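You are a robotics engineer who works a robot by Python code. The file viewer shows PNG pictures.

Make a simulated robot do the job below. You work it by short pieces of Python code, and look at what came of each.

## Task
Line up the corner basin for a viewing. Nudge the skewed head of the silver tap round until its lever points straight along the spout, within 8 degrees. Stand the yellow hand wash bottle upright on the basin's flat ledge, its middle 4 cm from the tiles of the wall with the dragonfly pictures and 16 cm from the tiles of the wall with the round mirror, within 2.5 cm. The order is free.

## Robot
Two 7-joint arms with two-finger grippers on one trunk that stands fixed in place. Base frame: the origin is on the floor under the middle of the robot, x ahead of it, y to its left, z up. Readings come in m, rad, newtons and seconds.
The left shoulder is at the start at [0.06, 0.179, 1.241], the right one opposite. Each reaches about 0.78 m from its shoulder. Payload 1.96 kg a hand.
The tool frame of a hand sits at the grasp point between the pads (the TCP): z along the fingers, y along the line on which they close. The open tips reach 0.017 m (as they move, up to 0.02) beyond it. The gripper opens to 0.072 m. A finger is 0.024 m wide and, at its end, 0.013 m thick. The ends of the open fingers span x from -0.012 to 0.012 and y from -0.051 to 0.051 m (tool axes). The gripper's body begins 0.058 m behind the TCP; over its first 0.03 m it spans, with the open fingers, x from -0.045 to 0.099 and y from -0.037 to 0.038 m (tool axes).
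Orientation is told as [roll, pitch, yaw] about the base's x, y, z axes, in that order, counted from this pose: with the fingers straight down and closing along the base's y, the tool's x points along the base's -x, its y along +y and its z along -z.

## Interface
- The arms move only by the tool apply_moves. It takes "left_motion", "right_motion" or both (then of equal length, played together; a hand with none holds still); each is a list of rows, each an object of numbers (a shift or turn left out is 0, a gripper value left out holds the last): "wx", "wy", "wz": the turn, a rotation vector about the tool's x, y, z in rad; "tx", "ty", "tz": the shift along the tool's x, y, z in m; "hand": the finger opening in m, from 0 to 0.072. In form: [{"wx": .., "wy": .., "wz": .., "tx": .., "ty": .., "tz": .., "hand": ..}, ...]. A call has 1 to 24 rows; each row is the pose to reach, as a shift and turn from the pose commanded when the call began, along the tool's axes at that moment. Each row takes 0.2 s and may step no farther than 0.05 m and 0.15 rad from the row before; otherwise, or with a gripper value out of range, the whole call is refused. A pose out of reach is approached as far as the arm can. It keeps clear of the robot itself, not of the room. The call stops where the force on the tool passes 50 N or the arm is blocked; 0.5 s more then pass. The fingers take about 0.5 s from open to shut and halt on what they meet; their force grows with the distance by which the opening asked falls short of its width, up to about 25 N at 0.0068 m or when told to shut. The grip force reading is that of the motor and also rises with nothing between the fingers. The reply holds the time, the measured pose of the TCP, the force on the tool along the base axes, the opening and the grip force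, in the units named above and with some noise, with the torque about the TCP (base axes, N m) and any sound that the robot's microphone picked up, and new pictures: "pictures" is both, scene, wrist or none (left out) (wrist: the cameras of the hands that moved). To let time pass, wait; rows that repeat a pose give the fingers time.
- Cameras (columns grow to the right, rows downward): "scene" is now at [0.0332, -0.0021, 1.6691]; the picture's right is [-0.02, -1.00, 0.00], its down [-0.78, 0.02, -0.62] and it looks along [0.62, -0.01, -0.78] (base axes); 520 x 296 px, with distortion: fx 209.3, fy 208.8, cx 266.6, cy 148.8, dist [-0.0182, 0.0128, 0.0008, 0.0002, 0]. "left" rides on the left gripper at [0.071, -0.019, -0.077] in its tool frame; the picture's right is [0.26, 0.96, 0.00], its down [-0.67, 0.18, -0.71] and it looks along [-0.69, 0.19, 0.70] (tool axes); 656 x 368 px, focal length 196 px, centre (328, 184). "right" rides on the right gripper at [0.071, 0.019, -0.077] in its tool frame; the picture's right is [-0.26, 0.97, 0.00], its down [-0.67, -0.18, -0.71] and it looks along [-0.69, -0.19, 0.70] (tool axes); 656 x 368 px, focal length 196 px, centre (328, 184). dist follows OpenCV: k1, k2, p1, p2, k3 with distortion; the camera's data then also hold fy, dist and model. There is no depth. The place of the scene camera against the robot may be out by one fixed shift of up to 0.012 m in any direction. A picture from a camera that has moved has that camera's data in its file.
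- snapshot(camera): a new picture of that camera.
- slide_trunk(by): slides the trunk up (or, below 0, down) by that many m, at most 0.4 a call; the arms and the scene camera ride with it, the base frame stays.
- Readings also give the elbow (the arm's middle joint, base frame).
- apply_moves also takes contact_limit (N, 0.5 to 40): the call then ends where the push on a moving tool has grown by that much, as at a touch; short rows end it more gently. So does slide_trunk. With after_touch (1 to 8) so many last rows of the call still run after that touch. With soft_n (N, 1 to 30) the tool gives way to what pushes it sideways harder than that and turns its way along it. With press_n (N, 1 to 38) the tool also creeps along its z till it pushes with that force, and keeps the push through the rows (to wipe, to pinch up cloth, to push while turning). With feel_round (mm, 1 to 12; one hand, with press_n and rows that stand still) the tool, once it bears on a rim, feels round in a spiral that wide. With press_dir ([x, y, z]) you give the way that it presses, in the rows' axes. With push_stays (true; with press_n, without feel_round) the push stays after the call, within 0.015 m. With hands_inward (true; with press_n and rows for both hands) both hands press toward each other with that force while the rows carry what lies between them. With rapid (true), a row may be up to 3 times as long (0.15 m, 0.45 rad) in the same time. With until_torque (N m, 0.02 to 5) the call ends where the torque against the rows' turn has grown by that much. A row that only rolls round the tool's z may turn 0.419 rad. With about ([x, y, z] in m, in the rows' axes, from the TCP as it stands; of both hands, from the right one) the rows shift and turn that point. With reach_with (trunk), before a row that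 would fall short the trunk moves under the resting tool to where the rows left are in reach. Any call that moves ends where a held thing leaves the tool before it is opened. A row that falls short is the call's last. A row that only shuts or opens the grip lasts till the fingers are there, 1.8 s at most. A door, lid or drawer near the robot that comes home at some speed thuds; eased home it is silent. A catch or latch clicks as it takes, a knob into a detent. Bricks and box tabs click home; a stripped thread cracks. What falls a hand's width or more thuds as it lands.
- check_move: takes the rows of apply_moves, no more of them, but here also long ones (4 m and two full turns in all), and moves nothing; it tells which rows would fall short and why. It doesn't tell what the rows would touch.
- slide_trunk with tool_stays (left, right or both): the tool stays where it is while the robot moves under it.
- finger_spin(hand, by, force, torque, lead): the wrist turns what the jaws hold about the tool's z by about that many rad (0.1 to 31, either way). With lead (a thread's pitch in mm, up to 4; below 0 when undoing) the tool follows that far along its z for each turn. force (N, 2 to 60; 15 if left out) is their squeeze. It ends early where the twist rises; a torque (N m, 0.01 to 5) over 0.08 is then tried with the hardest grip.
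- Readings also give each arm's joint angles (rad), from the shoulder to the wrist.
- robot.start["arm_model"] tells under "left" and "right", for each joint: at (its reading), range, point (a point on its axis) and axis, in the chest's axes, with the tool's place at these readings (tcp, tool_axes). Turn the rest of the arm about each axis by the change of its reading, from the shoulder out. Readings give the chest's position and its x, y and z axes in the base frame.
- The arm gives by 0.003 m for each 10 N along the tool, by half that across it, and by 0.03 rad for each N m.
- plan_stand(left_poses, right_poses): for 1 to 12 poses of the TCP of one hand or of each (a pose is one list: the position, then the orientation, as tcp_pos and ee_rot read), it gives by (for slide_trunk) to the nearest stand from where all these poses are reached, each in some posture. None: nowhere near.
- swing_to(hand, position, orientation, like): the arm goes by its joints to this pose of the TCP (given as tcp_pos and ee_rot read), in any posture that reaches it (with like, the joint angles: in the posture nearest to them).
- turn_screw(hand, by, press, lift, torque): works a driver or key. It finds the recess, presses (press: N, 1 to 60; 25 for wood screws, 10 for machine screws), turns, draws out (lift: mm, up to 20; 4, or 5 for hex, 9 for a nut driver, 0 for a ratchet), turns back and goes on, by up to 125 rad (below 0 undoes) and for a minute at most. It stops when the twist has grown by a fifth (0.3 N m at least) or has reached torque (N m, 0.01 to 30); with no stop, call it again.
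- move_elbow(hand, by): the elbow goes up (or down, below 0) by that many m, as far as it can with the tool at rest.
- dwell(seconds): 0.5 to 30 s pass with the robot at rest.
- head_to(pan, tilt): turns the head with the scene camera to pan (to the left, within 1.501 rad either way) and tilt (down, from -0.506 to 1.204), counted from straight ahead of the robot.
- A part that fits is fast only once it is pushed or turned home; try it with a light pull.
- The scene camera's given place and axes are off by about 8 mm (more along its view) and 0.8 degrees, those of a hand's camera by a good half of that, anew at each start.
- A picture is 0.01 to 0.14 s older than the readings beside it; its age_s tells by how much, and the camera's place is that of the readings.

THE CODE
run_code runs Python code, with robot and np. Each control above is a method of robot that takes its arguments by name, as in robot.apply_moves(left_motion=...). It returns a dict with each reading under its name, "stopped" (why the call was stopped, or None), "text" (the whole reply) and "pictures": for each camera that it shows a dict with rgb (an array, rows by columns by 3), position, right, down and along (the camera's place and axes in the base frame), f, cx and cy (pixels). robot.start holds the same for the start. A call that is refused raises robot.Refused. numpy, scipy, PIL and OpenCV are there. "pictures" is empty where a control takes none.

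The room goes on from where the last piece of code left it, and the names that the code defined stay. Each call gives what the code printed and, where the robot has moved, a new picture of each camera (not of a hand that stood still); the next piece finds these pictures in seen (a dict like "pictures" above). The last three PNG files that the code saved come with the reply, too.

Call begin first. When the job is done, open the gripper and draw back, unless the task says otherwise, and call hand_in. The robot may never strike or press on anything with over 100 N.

Request:
begin()

```text
The code runs in /workdir/runs/start0.
time_s: 0.0
left_tcp_pos: [0.4592, 0.1981, 1.0707]
left_ee_rot: [0.0, 0.001, 0.0]
left_contact_force: [0.4, -0.2, 0.1]
left_ft_torque: [-0.05, -0.01, 0.0]
left_finger_gap: 0.0719
left_finger_force: 0.1
left_joint angles: [0.007, 0.489, -0.047, 1.894, 0.031, 0.757, -0.07]
left_elbow: [0.2157, 0.1812, 1.4644]
right_tcp_pos: [0.4881, -0.1732, 1.1167]
right_ee_rot: [-0.003, -0.001, 0.0]
right_contact_force: [0.1, -0.3, -0.1]
right_ft_torque: [0.03, -0.04, -0.05]
right_finger_gap: 0.0723
right_finger_force: 0.1
right_joint angles: [-0.037, 0.469, -0.03, 1.74, 0.014, 0.93, 0.002]
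right_elbow: [0.2149, -0.1745, 1.4682]
trunk travel left (down, up): [-0.786, 0.204]
chest position: [0.002, -0.0006, 1.2398]
chest axes: [[1.0, 0.0004, -0.0021], [-0.0004, 1.0, -0.0001], [0.0021, 0.0001, 1.0]]
head pan, tilt: [-0.024, 0.897]
at 0 s; pictures: scene, right, left
```

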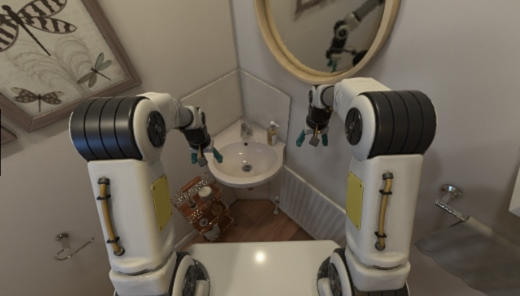

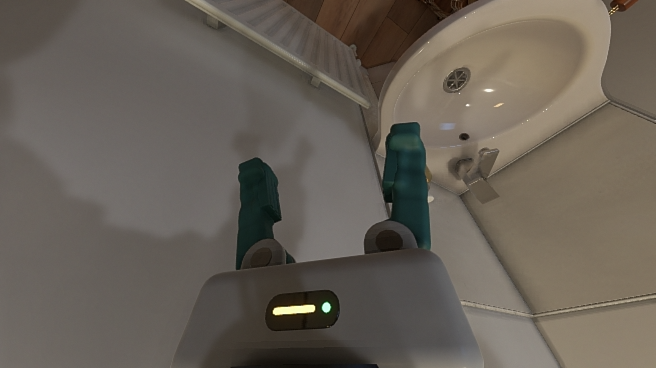

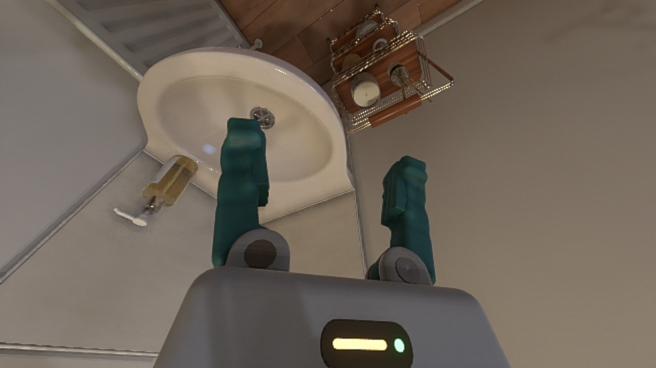

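```python
import cv2, json
from PIL import Image
s=robot.start
print(s.keys())
for k,v in s['pictures'].items():
    print(k,{a:(b if a!='rgb' else b.shape) for a,b in v.items()})
print(s['arm_model'])
P0=s['pictures']
def crop(p,box,sc,name):
    im=Image.fromarray(p['rgb']).crop(box); im=im.resize((im.width*sc,im.height*sc),Image.BICUBIC); im.save(name)
crop(P0['scene'],(170,50,330,210),6,'a.png')
crop(P0['right'],(360,0,656,340),3,'b.png')
crop(P0['left'],(60,0,460,300),3,'c.png')
```

```text
dict_keys(['stopped', 'text', 'time_s', 'left_tcp_pos', 'left_ee_rot', 'left_contact_force', 'left_ft_torque', 'left_finger_gap', 'left_finger_force', 'left_joint angles', 'left_elbow', 'right_tcp_pos', 'right_ee_rot', 'right_contact_force', 'right_ft_torque', 'right_finger_gap', 'right_finger_force', 'right_joint angles', 'right_elbow', 'trunk travel left (down, up)', 'chest position', 'chest axes', 'head pan, tilt', 'pictures', 'arm_model'])
scene {'position': array([ 0.0332, -0.0021,  1.6691]), 'right': array([-2.330e-02, -9.997e-01,  1.000e-04]), 'down': array([-0.7827,  0.0182, -0.6222]), 'along': array([ 0.622 , -0.0146, -0.7829]), 'f': 209.3, 'cx': 266.6, 'cy': 148.8, 'fy': 208.8, 'dist': array([-0.0182,  0.0128,  0.0008,  0.0002,  0.    ]), 'model': 'radial', 'age_s': 0.037, 'rgb': (296, 520, 3)}
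right {'position': array([ 0.416 , -0.1543,  1.1948]), 'right': array([ 0.2592,  0.9658, -0.0022]), 'down': array([ 0.6763, -0.1798,  0.7142]), 'along': array([ 0.6894, -0.1867, -0.6999]), 'f': 196.4, 'cx': 328.0, 'cy': 184.0, 'age_s': 0.045, 'rgb': (368, 656, 3)}
left {'position': array([0.3892, 0.1777, 1.1478]), 'right': array([-0.2636,  0.9647, -0.001 ]), 'down': array([0.6737, 0.1849, 0.7155]), 'along': array([ 0.6903,  0.188 , -0.6986]), 'f': 196.4, 'cx': 328.0, 'cy': 184.0, 'age_s': 0.022, 'rgb': (368, 656, 3)}
{'left': {'at': [0.00628, 0.48869, -0.04677, 1.89455, 0.03194, 0.75782, -0.07051], 'range': [[-2.25147, 2.25147], [-0.31416, 2.70526], [-2.56563, 2.56563], [0.03491, 2.56563], [-2.86234, 2.86234], [-2.00713, 0.95993], [-3.00197, 3.00197]], 'point': [[0.0576, 0.1785, -0.0995], [0.0574, 0.1785, 0.0005], [0.0953, 0.1787, 0.0721], [0.2141, 0.1811, 0.223], [0.3081, 0.1866, 0.1743], [0.4545, 0.197, 0.0201], [0.4548, 0.197, -0.0499]], 'axis': [[-0.0021, -0.0001, 1.0], [-0.0063, 1.0, 0.0], [-0.4676, -0.0029, -0.8839], [-0.0476, 0.9986, 0.0219], [-0.6881, -0.0487, 0.724], [-0.0708, 0.9975, -0.0001], [-0.0035, -0.0001, 1.0]], 'slides': [False, False, False, False, False, False, False], 'tcp': [0.4552, 0.197, -0.1679], 'tool_axes': [[-1.0, -0.0004, -0.0035], [-0.0004, 1.0, 0.0001], [0.0035, 0.0001, -1.0]]}, 'right': {'at': [-0.03613, 0.46914, -0.0295, 1.74027, 0.01449, 0.93096, 0.00087], 'range': [[-2.25147, 2.25147], [-0.31416, 2.70526], [-2.56563, 2.56563], [0.03491, 2.56563], [-2.86234, 2.86234], [-2.00713, 0.95993], [-3.00197, 3.00197]], 'point': [[0.0576, -0.1786, -0.0995], [0.0574, -0.1786, 0.0005], [0.0938, -0.1773, 0.0728], [0.2097, -0.1741, 0.226], [0.3108, -0.1736, 0.1943], [0.482, -0.1736, 0.0678], [0.4823, -0.1737, -0.0022]], 'axis': [[0.0021, 0.0001, -1.0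], [-0.036, 0.9994, 0.0], [0.4499, 0.0162, 0.8929], [-0.0098, 0.9999, -0.0133], [0.8043, 0.0, -0.5942], [-0.0012, 1.0, -0.0016], [0.0037, -0.0016, -1.0]], 'slides': [False, False, False, False, False, False, False], 'tcp': [0.4827, -0.1739, -0.1202], 'tool_axes': [[-1.0, -0.0003, -0.0037], [-0.0003, 1.0, -0.0016], [0.0037, -0.0016, -1.0]]}}
at 0 s; pictures: a.png, b.png, c.png
```

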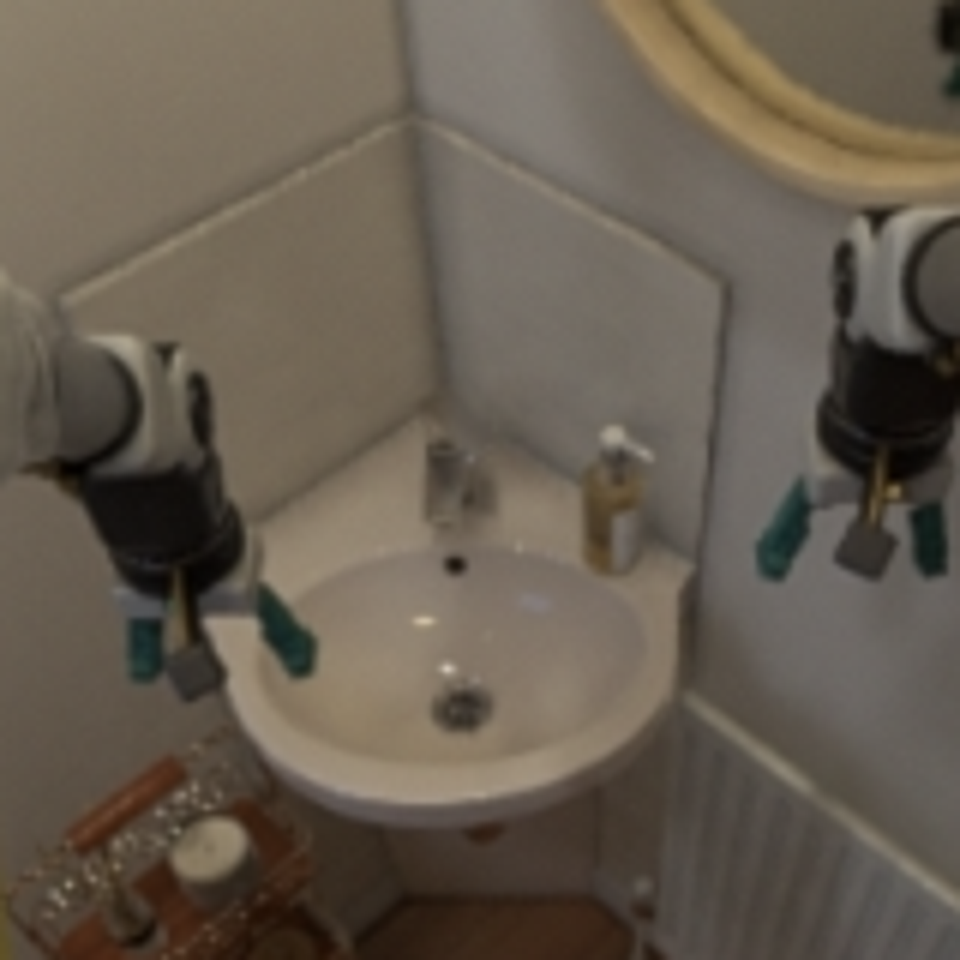

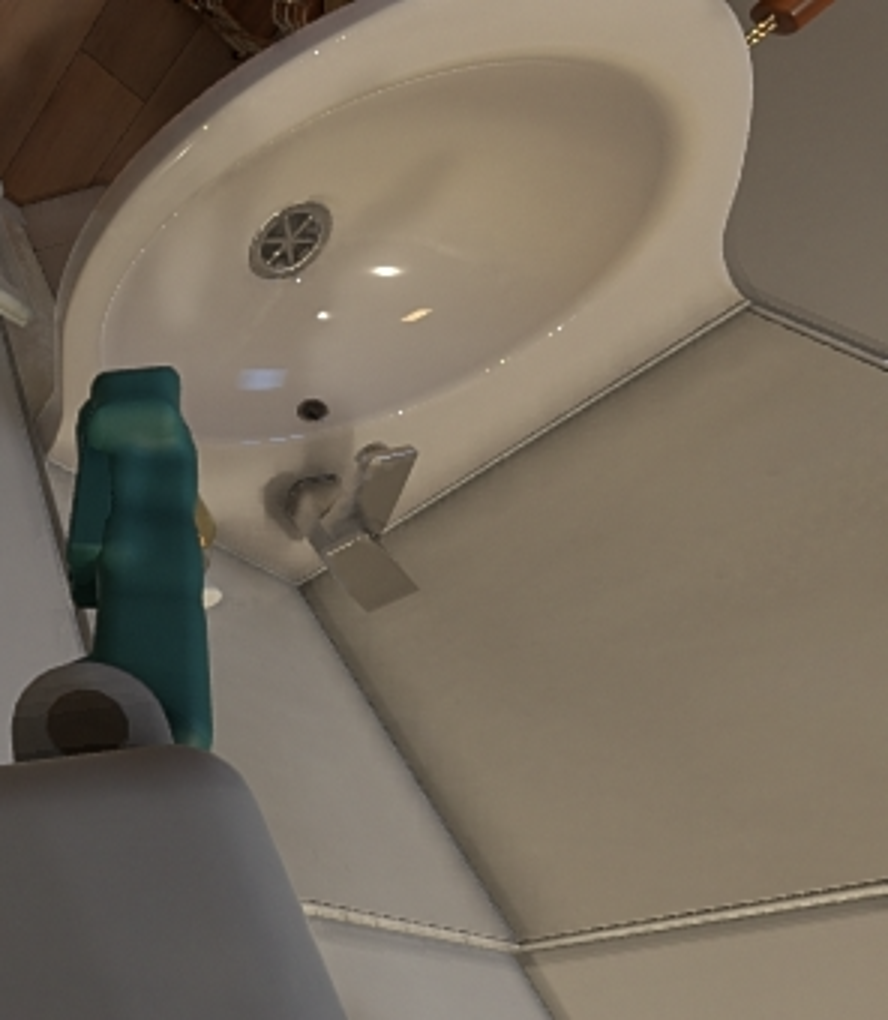

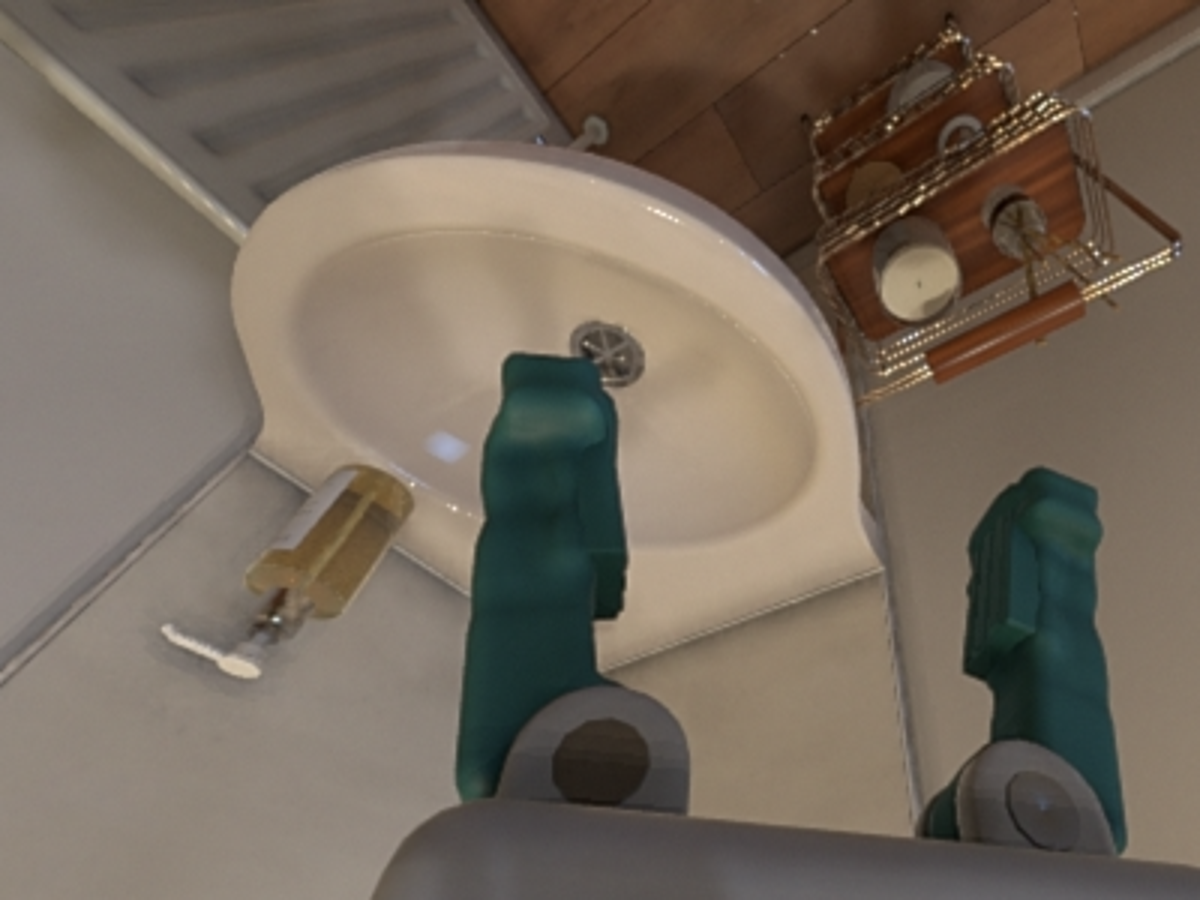

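```python
from scipy.spatial.transform import Rotation as Rot
np.set_printoptions(precision=4,suppress=True)
def ray(p,uv):
    u,v=uv
    fy=p.get('fy',p['f'])
    if 'dist' in p and p['dist'] is not None:
        K=np.array([[p['f'],0,p['cx']],[0,fy,p['cy']],[0,0,1.]])
        x,y=cv2.undistortPoints(np.array([[[u,v]]],float),K,np.array(p['dist'],float))[0,0]
    else:
        x=(u-p['cx'])/p['f']; y=(v-p['cy'])/fy
    d=np.array(p['along'])+x*np.array(p['right'])+y*np.array(p['down'])
    return np.array(p['position']),d/np.linalg.norm(d)
def proj(p,X):
    X=np.array(X,float)-p['position']
    z=X@p['along']; x=X@p['right']/z; y=X@p['down']/z
    if 'dist' in p and p['dist'] is not None:
        k1,k2,p1,p2,k3=p['dist']; r2=x*x+y*y
        k=1+k1*r2+k2*r2*r2+k3*r2**3
        x,y=x*k+2*p1*x*y+p2*(r2+2*x*x), y*k+p1*(r2+2*y*y)+2*p2*x*y
    return np.stack([p['cx']+p['f']*x,p['cy']+p.get('fy',p['f'])*y],-1)
def tri(obs):
    A=np.zeros((3,3));b=np.zeros(3);rs=[]
    for p,uv in obs:
        o,d=ray(p,uv);M=np.eye(3)-np.outer(d,d);A+=M;b+=M@o;rs.append((o,M))
    X=np.linalg.solve(A,b)
    return X,np.array([np.linalg.norm(M@(X-o)) for o,M in rs])
def onz(p,uv,z):
    o,d=ray(p,uv);return o+d*(z-o[2])/d[2]
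S=lambda x,y:(P0['scene'],(170+x/6-.5,50+y/6-.5))
R_=lambda x,y:(P0['right'],(360+x/3-.5,y/3-.5))
L_=lambda x,y:(P0['left'],(60+x/3-.5,y/3-.5))
print('drain',tri([S(463,705),R_(290,240),L_(607,353)]))
print('corner ledge',tri([S(432,402),R_(300,586)]))
print('corner tile top',tri([S(412,118),R_(518,946)]))
print('left ledge end',tri([R_(748,303),L_(884,570)]))
print('right ledge end',tri([S(695,566),R_(48,460),L_(252,450)]))
print('overflow',tri([S(455,565),R_(312,409)]))
print('pump top',tri([S(613,436),L_(240,668)]))
print('nozzle',tri([S(650,458),L_(165,630)]))
print('spout tip',tri([S(445,520),R_(395,450)]))
print('bottle base',tri([S(610,555),L_(370,495)]))
```

```text
drain (array([0.6424, 0.0866, 0.7253]), array([0.0151, 0.01  , 0.0057]))
corner ledge (array([0.999 , 0.1332, 0.7728]), array([0.0058, 0.0058]))
corner tile top (array([0.978, 0.119, 1.108]), array([0.0054, 0.0054]))
left ledge end (array([0.7156, 0.3341, 0.8123]), array([0.005, 0.005]))
right ledge end (array([ 0.7179, -0.1183,  0.8255]), array([0.0131, 0.0074, 0.0057]))
overflow (array([0.7599, 0.0961, 0.7843]), array([0.0117, 0.0117]))
pump top (array([ 0.7401, -0.0458,  0.9716]), array([0.0066, 0.0066]))
nozzle (array([ 0.7171, -0.0734,  0.9687]), array([0.0071, 0.0071]))
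spout tip (array([0.73  , 0.097 , 0.8801]), array([0.0109, 0.0109]))
bottle base (array([ 0.731, -0.044,  0.836]), array([0.0071, 0.0071]))
at 0 s; pictures: none, as the robot has not moved
```

```python
R0=np.diag([-1.,1,-1])
def Rof(rpy): return Rot.from_euler('xyz',rpy).as_matrix()@R0
def rpyof(R): return Rot.from_matrix(R@R0).as_euler('xyz')
ST=dict(robot.start)
def upd(r):
    for k,v in r.items():
        if k not in('pictures',): ST[k]=v
    return r
def pose(h): return np.array(ST[h+'_tcp_pos'],float),Rof(ST[h+'_ee_rot'])
def rows_to(h,p,R=None,hand=None,step=0.03,rstep=0.1,n=None):
    p0,Rc=pose(h)
    if R is None:R=Rc
    t=Rc.T@(np.array(p)-p0); w=Rot.from_matrix(Rc.T@R).as_rotvec()
    if n is None: n=max(1,int(np.ceil(max(np.linalg.norm(t)/step,np.linalg.norm(w)/rstep))))
    rows=[]
    for i in range(1,n+1):
        a=i/n
        r=dict(tx=float(t[0]*a),ty=float(t[1]*a),tz=float(t[2]*a),wx=float(w[0]*a),wy=float(w[1]*a),wz=float(w[2]*a))
        if hand is not None:r['hand']=hand
        rows.append(r)
    return rows
def show(h):
    print(h,'pos',ST[h+'_tcp_pos'],'rot',ST[h+'_ee_rot'],'F',ST[h+'_contact_force'],'T',ST[h+'_ft_torque'],'gap',ST[h+'_finger_gap'],ST[h+'_finger_force'],'q',ST[h+'_joint angles'],'elb',ST[h+'_elbow'],'stopped',ST.get('stopped'))
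def go(h,p,R=None,hand=None,step=0.03,rstep=0.1,n=None,**kw):
    rows=rows_to(h,p,R,hand,step,rstep,n)
    assert len(rows)<=24,len(rows)
    r=upd(robot.apply_moves(**{h+'_motion':rows},**kw)); show(h)
    return r
def chk(h,p,R=None,**kw):
    r=robot.check_move(**{h+'_motion':rows_to(h,p,R,**kw)}); print(r['text']); return r
V={}
def snap(cam,name):
    r=robot.snapshot(camera=cam); p=dict(r['pictures'][cam])
    if cam!='scene': p['tp'],p['tR']=pose(cam)
    p['cam']=cam
    V[name]=p; return p
def save(p,name,box=None,sc=2):
    im=Image.fromarray(p['rgb'])
    if box: im=im.crop(box)
    im.resize((im.width*sc,im.height*sc),Image.BICUBIC).save(name)
chk('left',[0.62,0.14,1.04],Rof([0,-0.6,0]))
go('left',[0.62,0.14,1.04],Rof([0,-0.6,0]))
p=snap('left','L1'); save(p,'a.png')
```

```text
every row is in reach
left pos [0.6196, 0.1391, 1.0387] rot [-0.002, -0.598, 0.002] F [-0.6, -0.6, 1.5] T [0.01, -0.02, -0.02] gap 0.0719 0.1 q [-0.161, 0.796, -0.096, 1.614, 0.031, 0.136, 0.087] elb [0.2762, 0.1474, 1.4071] stopped None
at 2 s; pictures: scene, left, a.png
```

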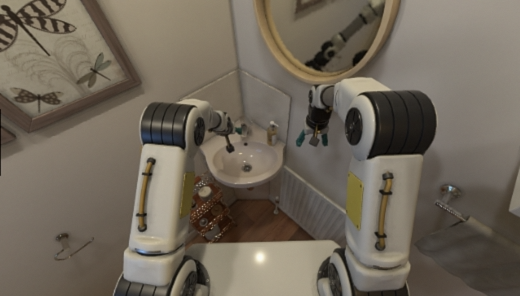

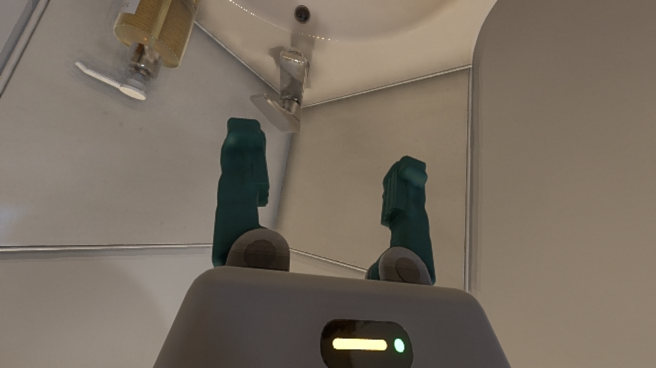

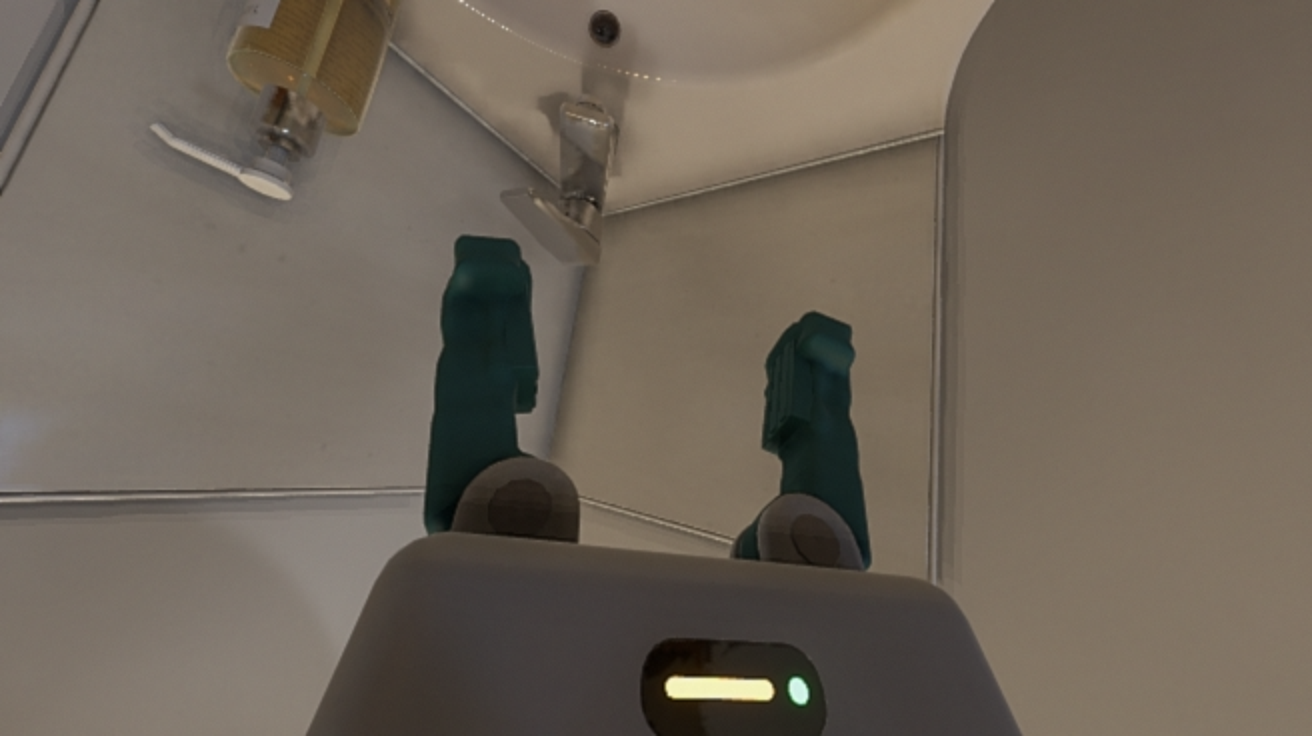

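```python
go('left',[0.64,0.12,1.10],Rof([0,-0.15,0]))
p=snap('left','L2'); save(p,'a.png')
go('left',[0.60,0.22,1.02],Rof([0,-0.3,-0.3]))
p=snap('left','L3'); save(p,'b.png')
go('left',[0.60,0.06,1.02],Rof([0,-0.3,0.2]))
p=snap('left','L4'); save(p,'c.png')
```

```text
left pos [0.6372, 0.1229, 1.0938] rot [0.005, -0.205, 0.0] F [0.1, 0.0, -0.1] T [0.01, -0.02, 0.0] gap 0.0719 0.0 q [-0.143, 0.934, -0.072, 1.049, 0.04, 0.953, 0.087] elb [0.2959, 0.1484, 1.3698] stopped None
left pos [0.5991, 0.2201, 1.0221] rot [-0.002, -0.301, -0.304] F [-1.0, 0.4, 0.0] T [-0.01, -0.01, -0.02] gap 0.0719 0.0 q [0.204, 0.885, 0.119, 1.421, 0.073, 0.567, -0.503] elb [0.2854, 0.2216, 1.3854] stopped None
left pos [0.6004, 0.0587, 1.018] rot [0.001, -0.299, 0.206] F [0.9, 0.1, 0.3] T [0.01, -0.01, 0.04] gap 0.0719 0.0 q [-0.424, 0.955, -0.244, 1.321, 0.096, 0.616, 0.442] elb [0.2803, 0.0874, 1.3691] stopped None
at 7 s; pictures: scene, left, a.png, b.png, c.png
```

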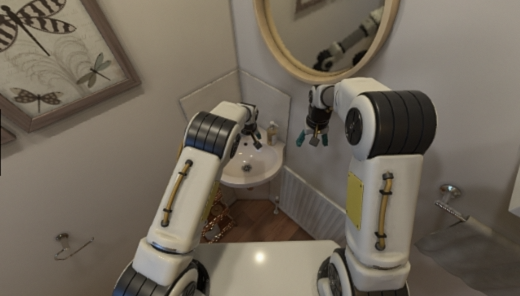

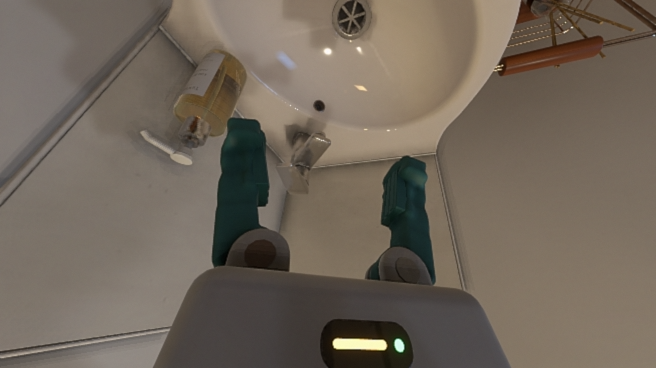

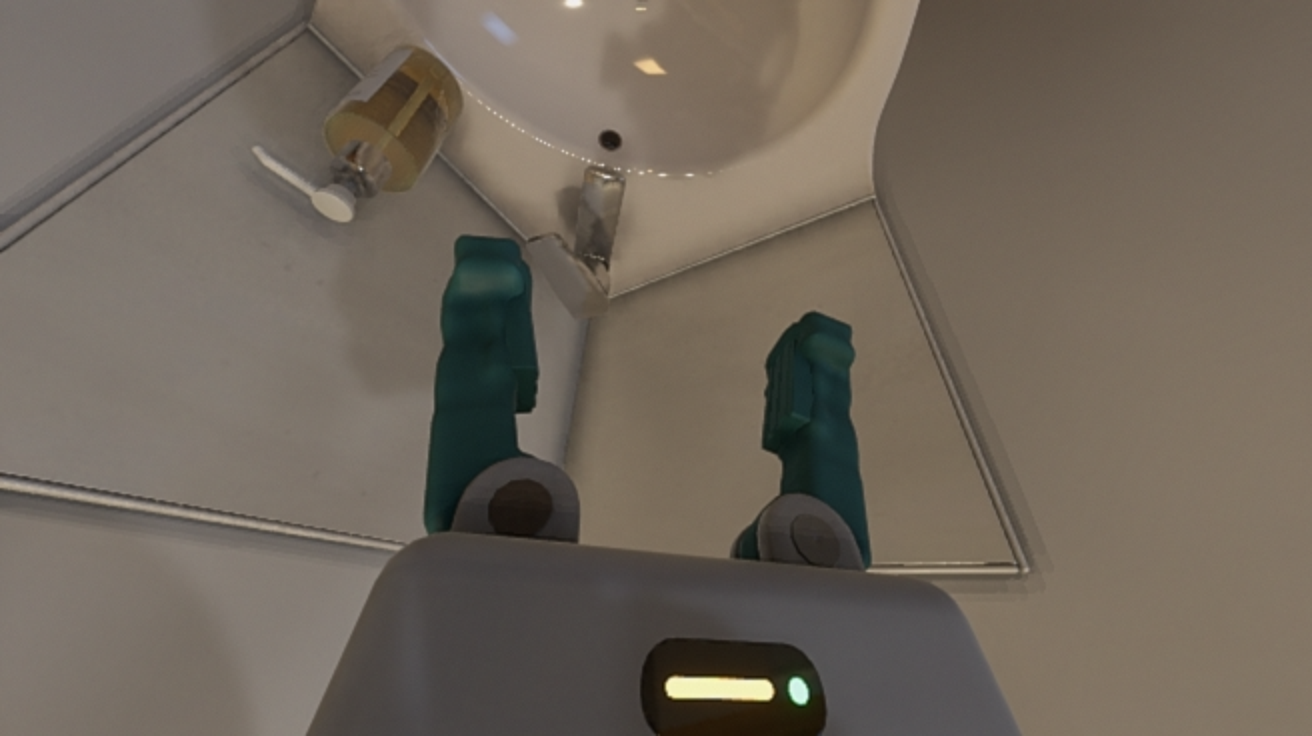

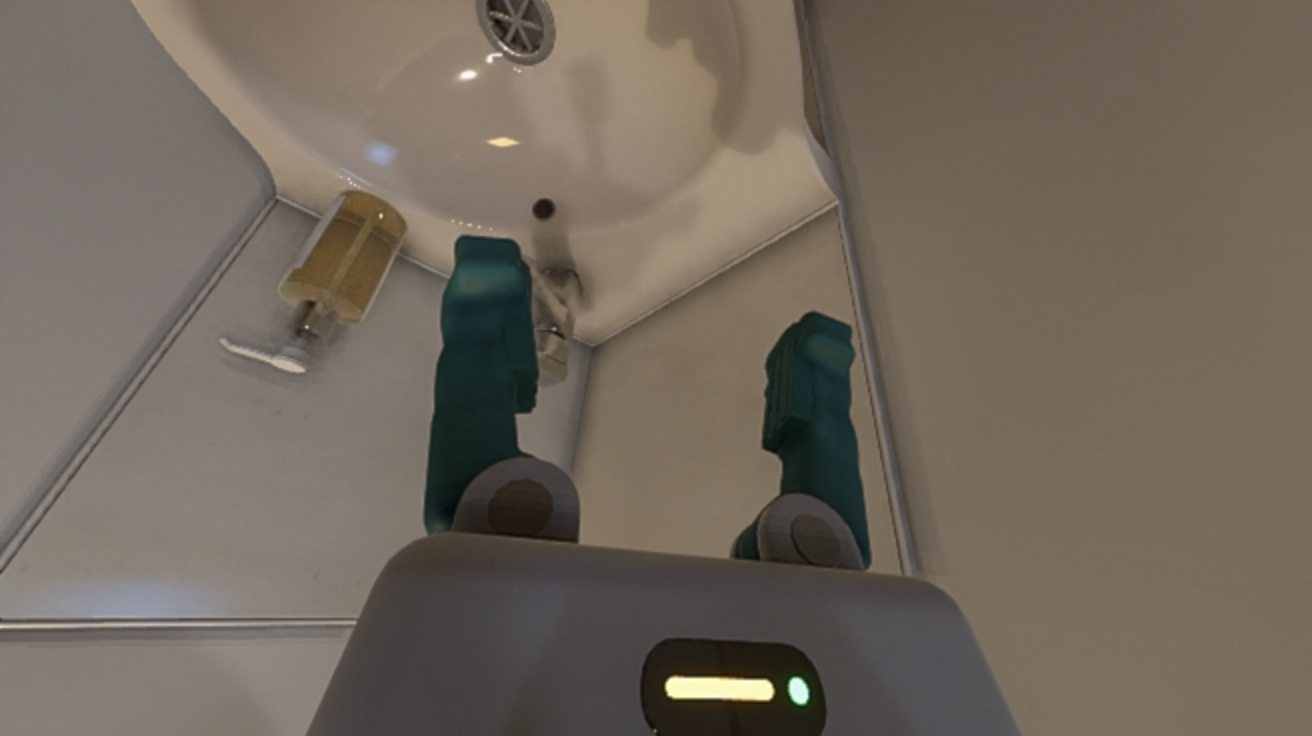

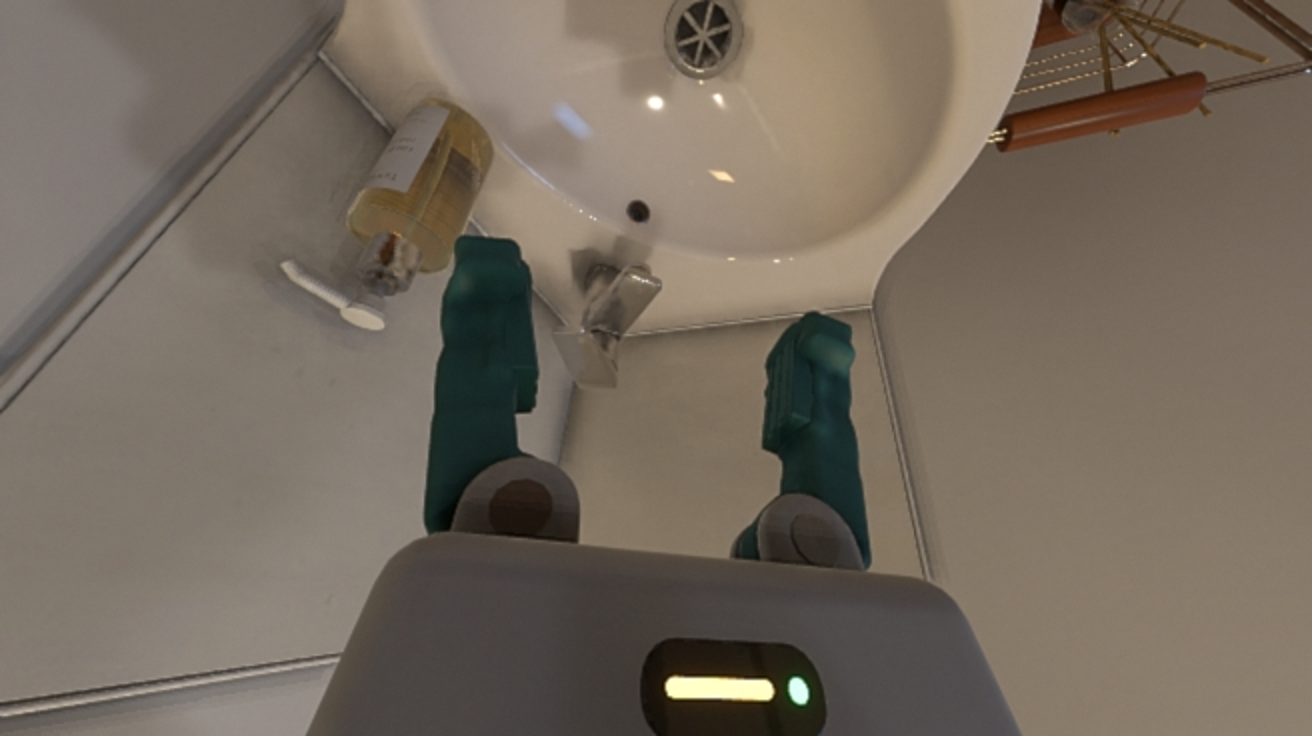

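```python
from scipy.optimize import least_squares
for k,c in(('L0','left'),('R0','right'),('S0','scene')):
    V[k]=dict(P0[c]);V[k]['cam']=c
    if c!='scene': V[k]['tp']=np.array(robot.start[c+'_tcp_pos']);V[k]['tR']=Rof(robot.start[c+'_ee_rot'])
h2=lambda x,y:(x/2,y/2)
l0=lambda x,y:(60+x/3,y/3)
r0=lambda x,y:(360+x/3,y/3)
s0=lambda x,y:(170+x/6,50+y/6)
OBS={
'overflow':dict(L1=h2(604,27),L2=h2(610,139),L3=h2(543,208),L4=h2(638,211),R0=r0(312,409),S0=s0(455,565)),
'drain':dict(L3=h2(515,22),L4=h2(704,35),L0=l0(607,353),R0=r0(290,240),S0=s0(463,705)),
'lend':dict(L1=h2(942,131),L2=h2(874,197),L3=h2(837,203),L4=h2(871,307),L0=l0(884,570),R0=r0(748,303)),
'rend':dict(L2=h2(308,24),L3=h2(276,197),L4=h2(319,53),L0=l0(252,450),S0=s0(695,566)),
'corner':dict(L3=h2(594,346),R0=r0(300,586)),
'pump':dict(L1=h2(266,184),L2=h2(333,204),L3=h2(289,366),L4=h2(362,317),L0=l0(240,668),S0=s0(613,436)),
'nozzle':dict(L1=h2(154,127),L2=h2(255,149),L3=h2(222,341),L4=h2(284,265),L0=l0(165,630)),
'ltop':dict(L2=h2(1026,571),S0=s0(62,298)),
'ctop':dict(R0=r0(518,946),S0=s0(412,118)),
}
CAL={c:np.zeros(6) for c in('left','right','scene')}
def cal(p,c=None):
    if c is None:c=CAL[p['cam']]
    A=np.stack([p['right'],p['down'],p['along']],1)
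    q=dict(p);q['position']=p['position']+A@c[:3]
    B=A@Rot.from_rotvec(c[3:]).as_matrix()
    q['right'],q['down'],q['along']=B.T
    return q
def C(n): return cal(V[n])
PT={}
def ba(OBS,verbose=True):
    names=list(OBS);cams=['left','right','scene']
    x0=np.concatenate([np.zeros(18)]+[tri([(V[k],uv) for k,uv in OBS[n].items()])[0] for n in names])
    sig=np.array([.005]*3+[.009]*3+[.005]*3+[.009]*3+[.012]*3+[.015]*3)
    def f(x):
        r=[x[:18]/sig]
        cc={k:cal(V[k],x[6*cams.index(V[k]['cam']):][:6]) for k in {k for n in names for k in OBS[n]}}
        for i,n in enumerate(names):
            for k,uv in OBS[n].items(): r.append((proj(cc[k],x[18+3*i:21+3*i])-uv)/0.7)
        return np.concatenate(r)
    s=least_squares(f,x0,loss='soft_l1',x_scale=0.01);x=s.x
    cov=np.linalg.inv(s.jac.T@s.jac);sd=np.sqrt(np.diag(cov))
    for i,c in enumerate(cams):CAL[c]=x[6*i:6*i+6];print(c,CAL[c],sd[6*i:6*i+6])
    for i,n in enumerate(names):
        PT[n]=x[18+3*i:21+3*i]
        print(n,PT[n],sd[18+3*i:21+3*i],{k:round(float(np.linalg.norm(proj(C(k),PT[n])-uv)),1) for k,uv in OBS[n].items()})
ba(OBS)
save(V['L1'],'a.png',(230,30,340,150),8);save(V['L2'],'b.png',(240,60,350,180),8);save(V['L4'],'c.png',(250,100,360,220),8)
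```

```text
left [-0.0016  0.0012  0.0041 -0.0087 -0.0003  0.0041] [0.002  0.0018 0.0014 0.0042 0.0032 0.0033]
right [ 0.0024  0.005  -0.0008 -0.0024  0.0043  0.0127] [0.0037 0.0052 0.0039 0.0073 0.0064 0.0075]
scene [ 0.0011  0.0054 -0.0054 -0.0036 -0.0016  0.0069] [0.0095 0.0095 0.0105 0.0089 0.0088 0.008 ]
overflow [0.751  0.0938 0.7971] [0.0019 0.0018 0.0027] {'L1': 0.6, 'L2': 0.2, 'L3': 0.7, 'L4': 0.3, 'R0': 0.2, 'S0': 0.2}
drain [0.645  0.0908 0.7246] [0.0016 0.0019 0.003 ] {'L3': 0.2, 'L4': 0.2, 'L0': 0.6, 'R0': 0.2, 'S0': 0.3}
lend [0.7188 0.3327 0.825 ] [0.0019 0.002  0.003 ] {'L1': 0.1, 'L2': 0.4, 'L3': 0.5, 'L4': 0.2, 'L0': 0.2, 'R0': 0.3}
rend [ 0.7179 -0.1165  0.8243] [0.0018 0.0019 0.0026] {'L2': 0.2, 'L3': 0.1, 'L4': 0.3, 'L0': 0.3, 'S0': 0.4}
corner [0.9404 0.1076 0.8258] [0.0043 0.0021 0.0036] {'L3': 0.1, 'R0': 0.1}
pump [ 0.7377 -0.0471  0.9679] [0.0018 0.0019 0.0018] {'L1': 0.3, 'L2': 1.1, 'L3': 1.0, 'L4': 0.2, 'L0': 0.8, 'S0': 0.4}
nozzle [ 0.7148 -0.0746  0.9642] [0.0016 0.0018 0.0017] {'L1': 0.5, 'L2': 0.2, 'L3': 1.4, 'L4': 0.3, 'L0': 0.7}
ltop [0.7207 0.3341 1.1267] [0.0052 0.007  0.0021] {'L2': 0.1, 'S0': 0.3}
ctop [0.9508 0.1076 1.1203] [0.0113 0.0053 0.0037] {'R0': 0.1, 'S0': 0.4}
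at 7 s; pictures: a.png, b.png, c.png
```

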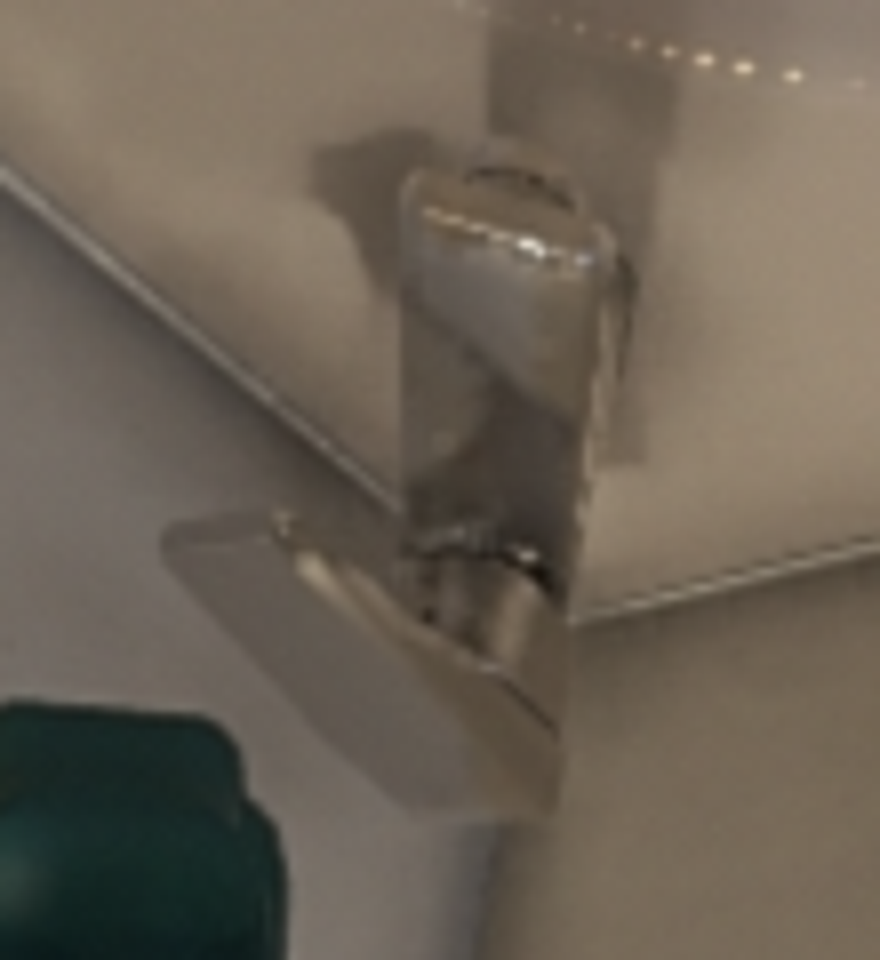

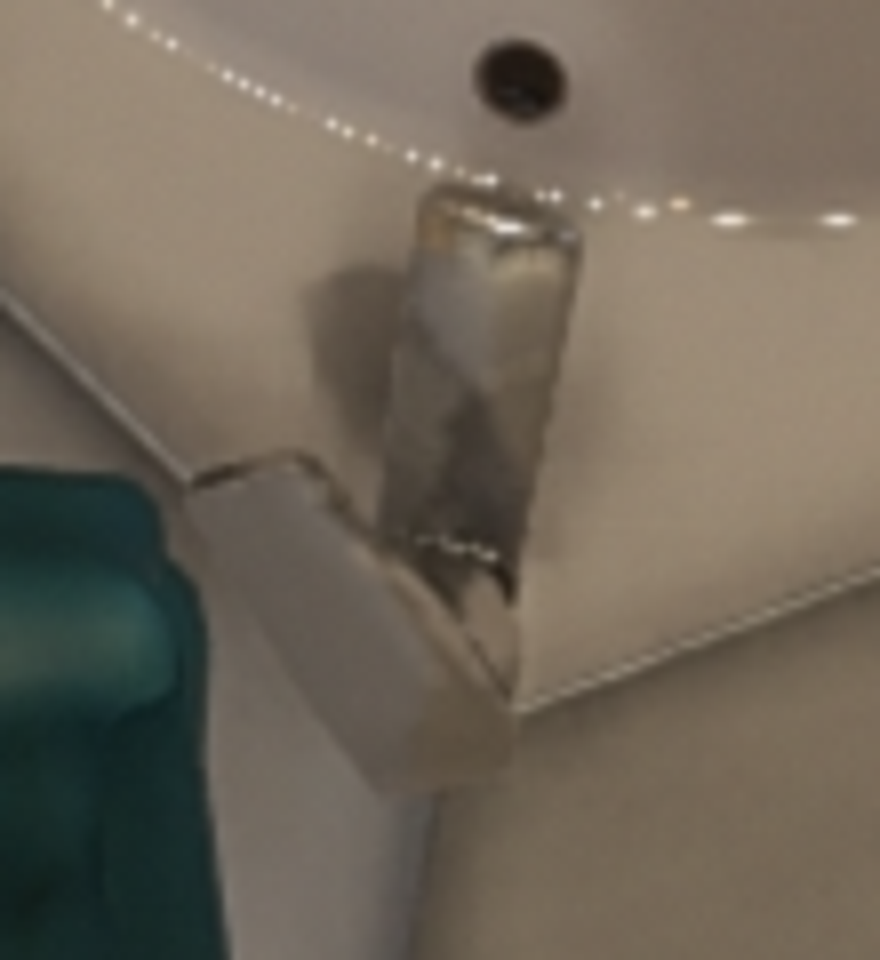

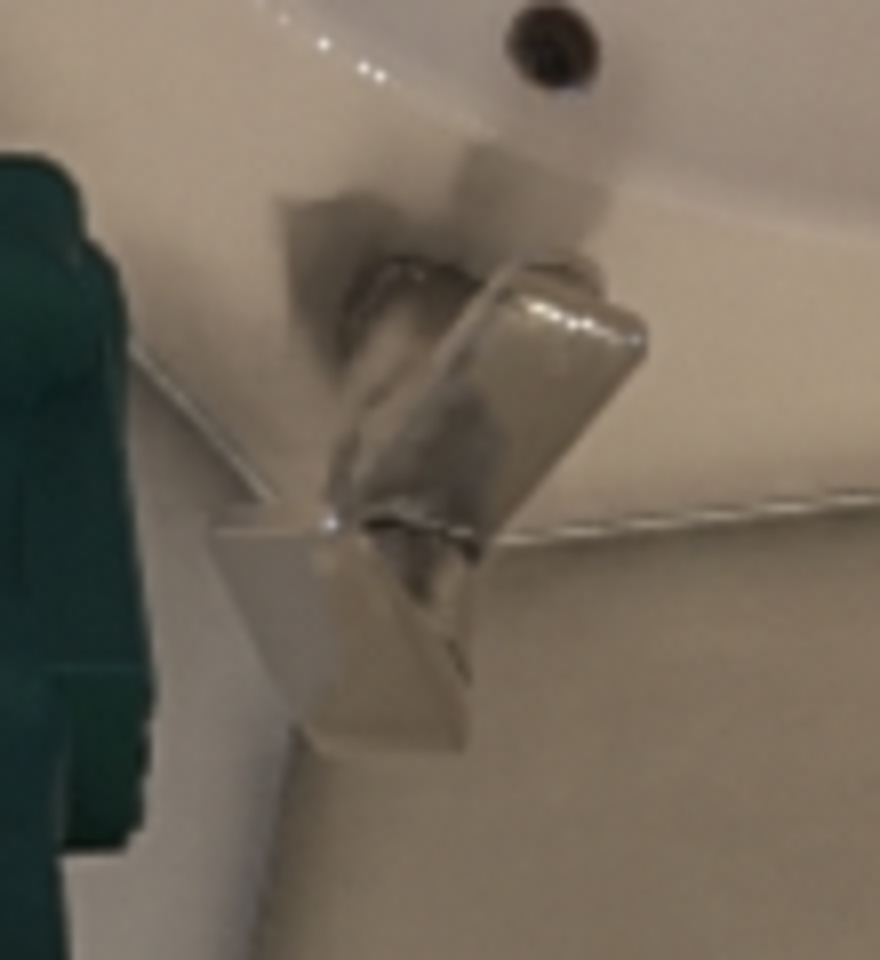

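```python
a=lambda x,y:(C('L1'),(230+x/8,30+y/8))
b=lambda x,y:(C('L2'),(240+x/8,60+y/8))
c=lambda x,y:(C('L4'),(250+x/8,100+y/8))
r=lambda x,y:(C('R0'),r0(x,y))
T={}
for n,o in dict(tipR=[a(165,552),b(188,492),c(215,535),r(323,557)],tipL=[a(285,535),b(300,468),c(335,530),r(365,535)],
  rearR=[a(415,815),b(382,795),c(325,757),r(368,612)],rearL=[a(553,815),b(510,778),c(465,750),r(418,588)],
  spR=[a(410,205),b(425,205),c(505,290),r(375,456)],spL=[a(605,265),b(578,250),c(645,345),r(417,453)]).items():
    T[n],e=tri(o);print(n,T[n],e)
save(V['L2'],'a.png',(110,10,250,130),7);save(V['L3'],'b.png',(95,80,235,200),7);save(V['L4'],'c.png',(125,40,265,175),7)
```

```text
tipR [0.775  0.0493 0.9238] [0.0004 0.0009 0.0012 0.0009]
tipL [0.7602 0.0695 0.9246] [0.0004 0.0008 0.0009 0.0011]
rearR [0.843  0.0913 0.9306] [0.001  0.0008 0.0015 0.0017]
rearL [0.8258 0.1187 0.93  ] [0.0014 0.0022 0.0008 0.0028]
spR [0.7249 0.0834 0.8906] [0.0007 0.0013 0.001  0.0017]
spL [0.7291 0.1112 0.8879] [0.0002 0.0002 0.001  0.0009]
at 7 s; pictures: a.png, b.png, c.png
```

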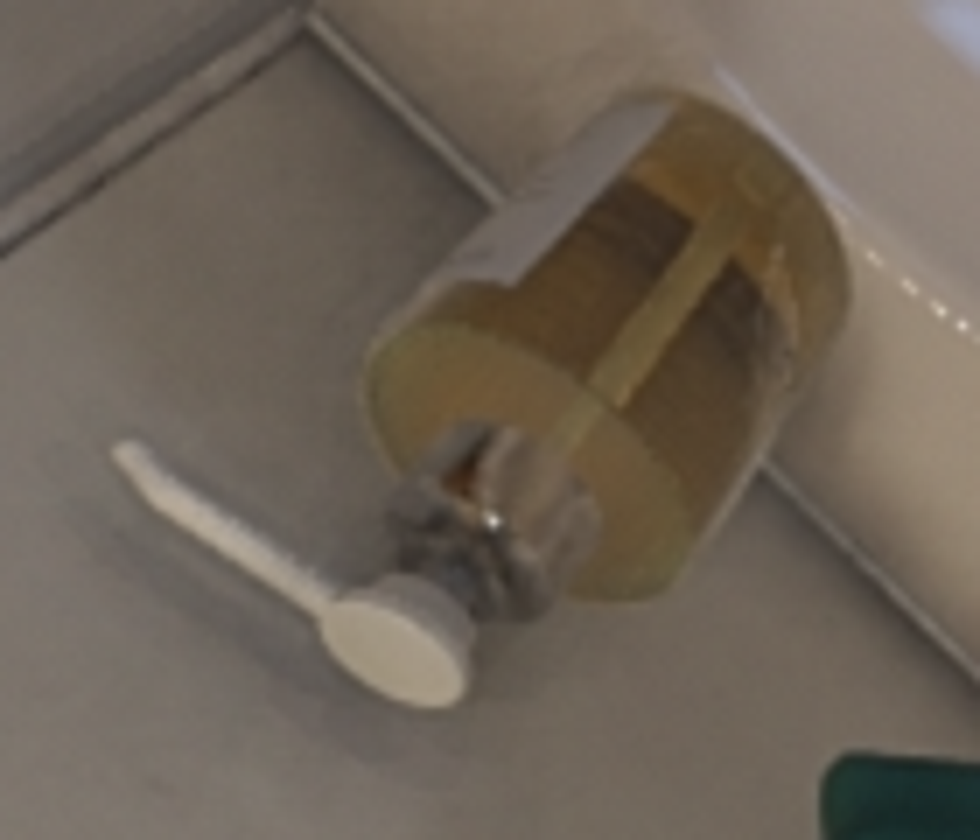

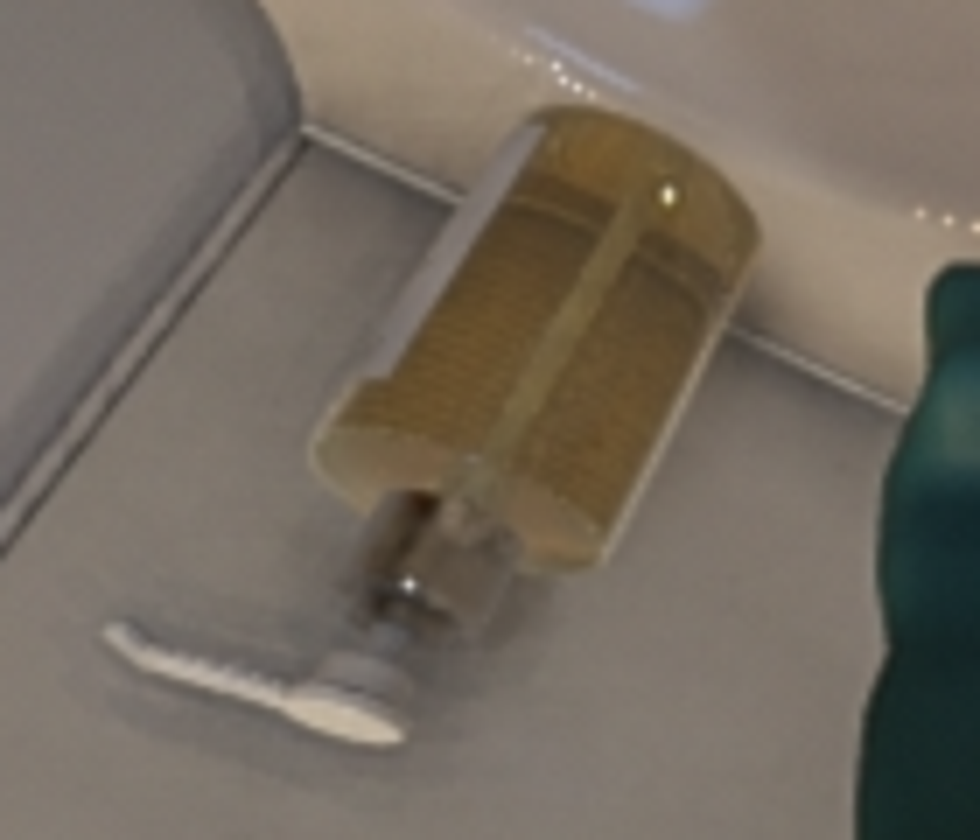

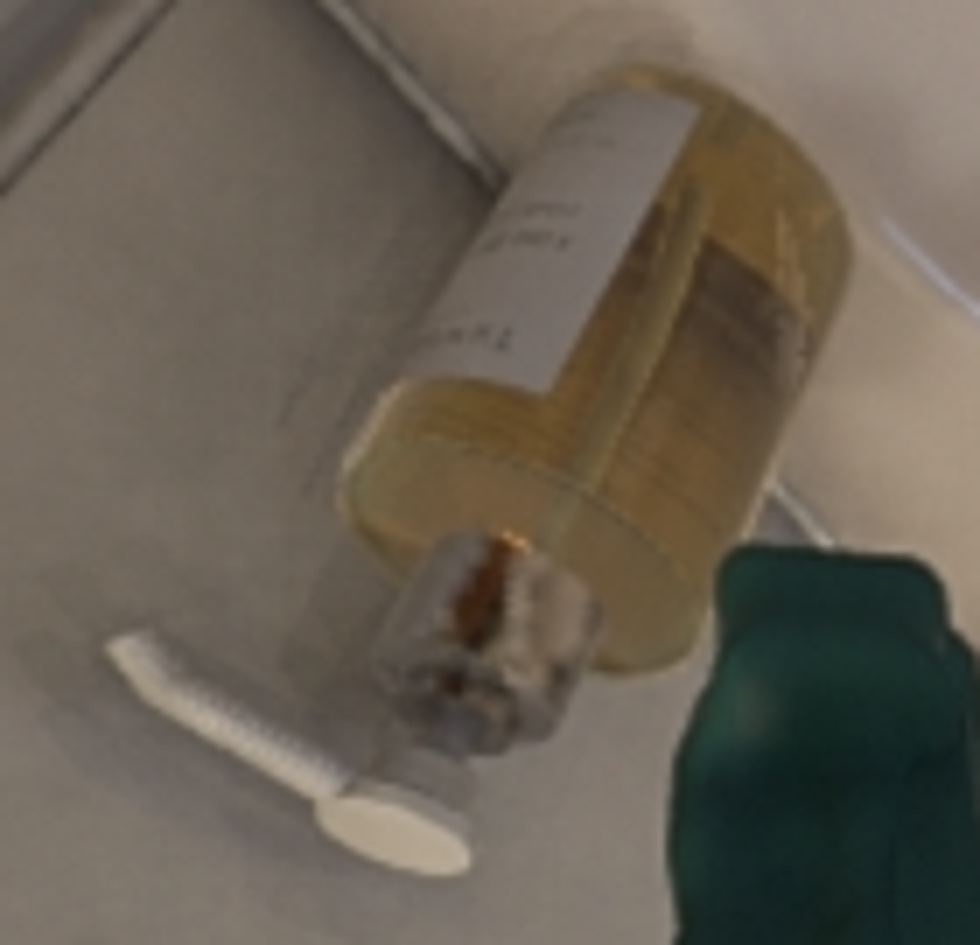

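```python
def overlay(p,curves,box,sc,name=None):
    im=np.array(Image.fromarray(p['rgb']).crop(box).resize(((box[2]-box[0])*sc,(box[3]-box[1])*sc),Image.BICUBIC))
    for cu,col in curves:
        uv=(proj(p,np.array(cu))-box[:2])*sc
        cv2.polylines(im,[np.round(uv).astype(np.int32)],False,col,1,cv2.LINE_AA)
    if name:Image.fromarray(im).save(name)
    return im
def circ(x,y,z,r):
    t=np.linspace(0,2*np.pi,60);return np.stack([x+r*np.cos(t),y+r*np.sin(t),z+0*t],1)
def bott(x,y,z0=0.823,r=0.026):
    return [(circ(x,y,z0,r),(255,0,0)),(circ(x,y,z0+.09,r),(0,255,0)),(circ(x,y,z0+.12,.012),(0,255,255)),(circ(x,y,z0+.145,.008),(255,0,255))]
ims=[overlay(C(k),bott(.7377,-.0471),bx,4) for k,bx in(('L2',(110,10,250,140)),('L3',(95,80,235,210)),('L4',(125,40,265,170)))]
Image.fromarray(np.hstack(ims)).save('a.png')
def ortho(p,z,x0,x1,y0,y1,res):
    xs=np.arange(x1,x0,-res);ys=np.arange(y1,y0,-res)
    X,Y=np.meshgrid(xs,ys,indexing='ij')
    uv=proj(p,np.stack([X,Y,0*X+z],-1).reshape(-1,3)).reshape(X.shape+(2,)).astype(np.float32)-.5
    im=cv2.remap(p['rgb'],uv[...,0],uv[...,1],cv2.INTER_CUBIC)
    return im,(lambda x,y:(int(round((y1-y)/res)),int(round((x1-x)/res))))
CN=np.array([.943,.108]);uL=np.array([-1,1])/2**.5;uR=np.array([-1,-1])/2**.5
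TG=CN+.16*uL+.04*uR;print(TG)
out=[]
for k in('L3','R0'):
    im,f=ortho(C(k),.823,.5,.98,-.16,.38,.0007)
    cv2.circle(im,f(*TG),int(.026/.0007),(255,0,0),1);cv2.circle(im,f(.7377,-.0471),int(.026/.0007),(255,0,0),1)
    cv2.line(im,f(*CN),f(*(CN+.32*uL)),(0,255,0),1);cv2.line(im,f(*CN),f(*(CN+.32*uR)),(0,255,0),1)
    out.append(im)
Image.fromarray(np.hstack(out)).save('b.png')
```

```text
[0.8016 0.1929]
at 7 s; pictures: a.png, b.png
```

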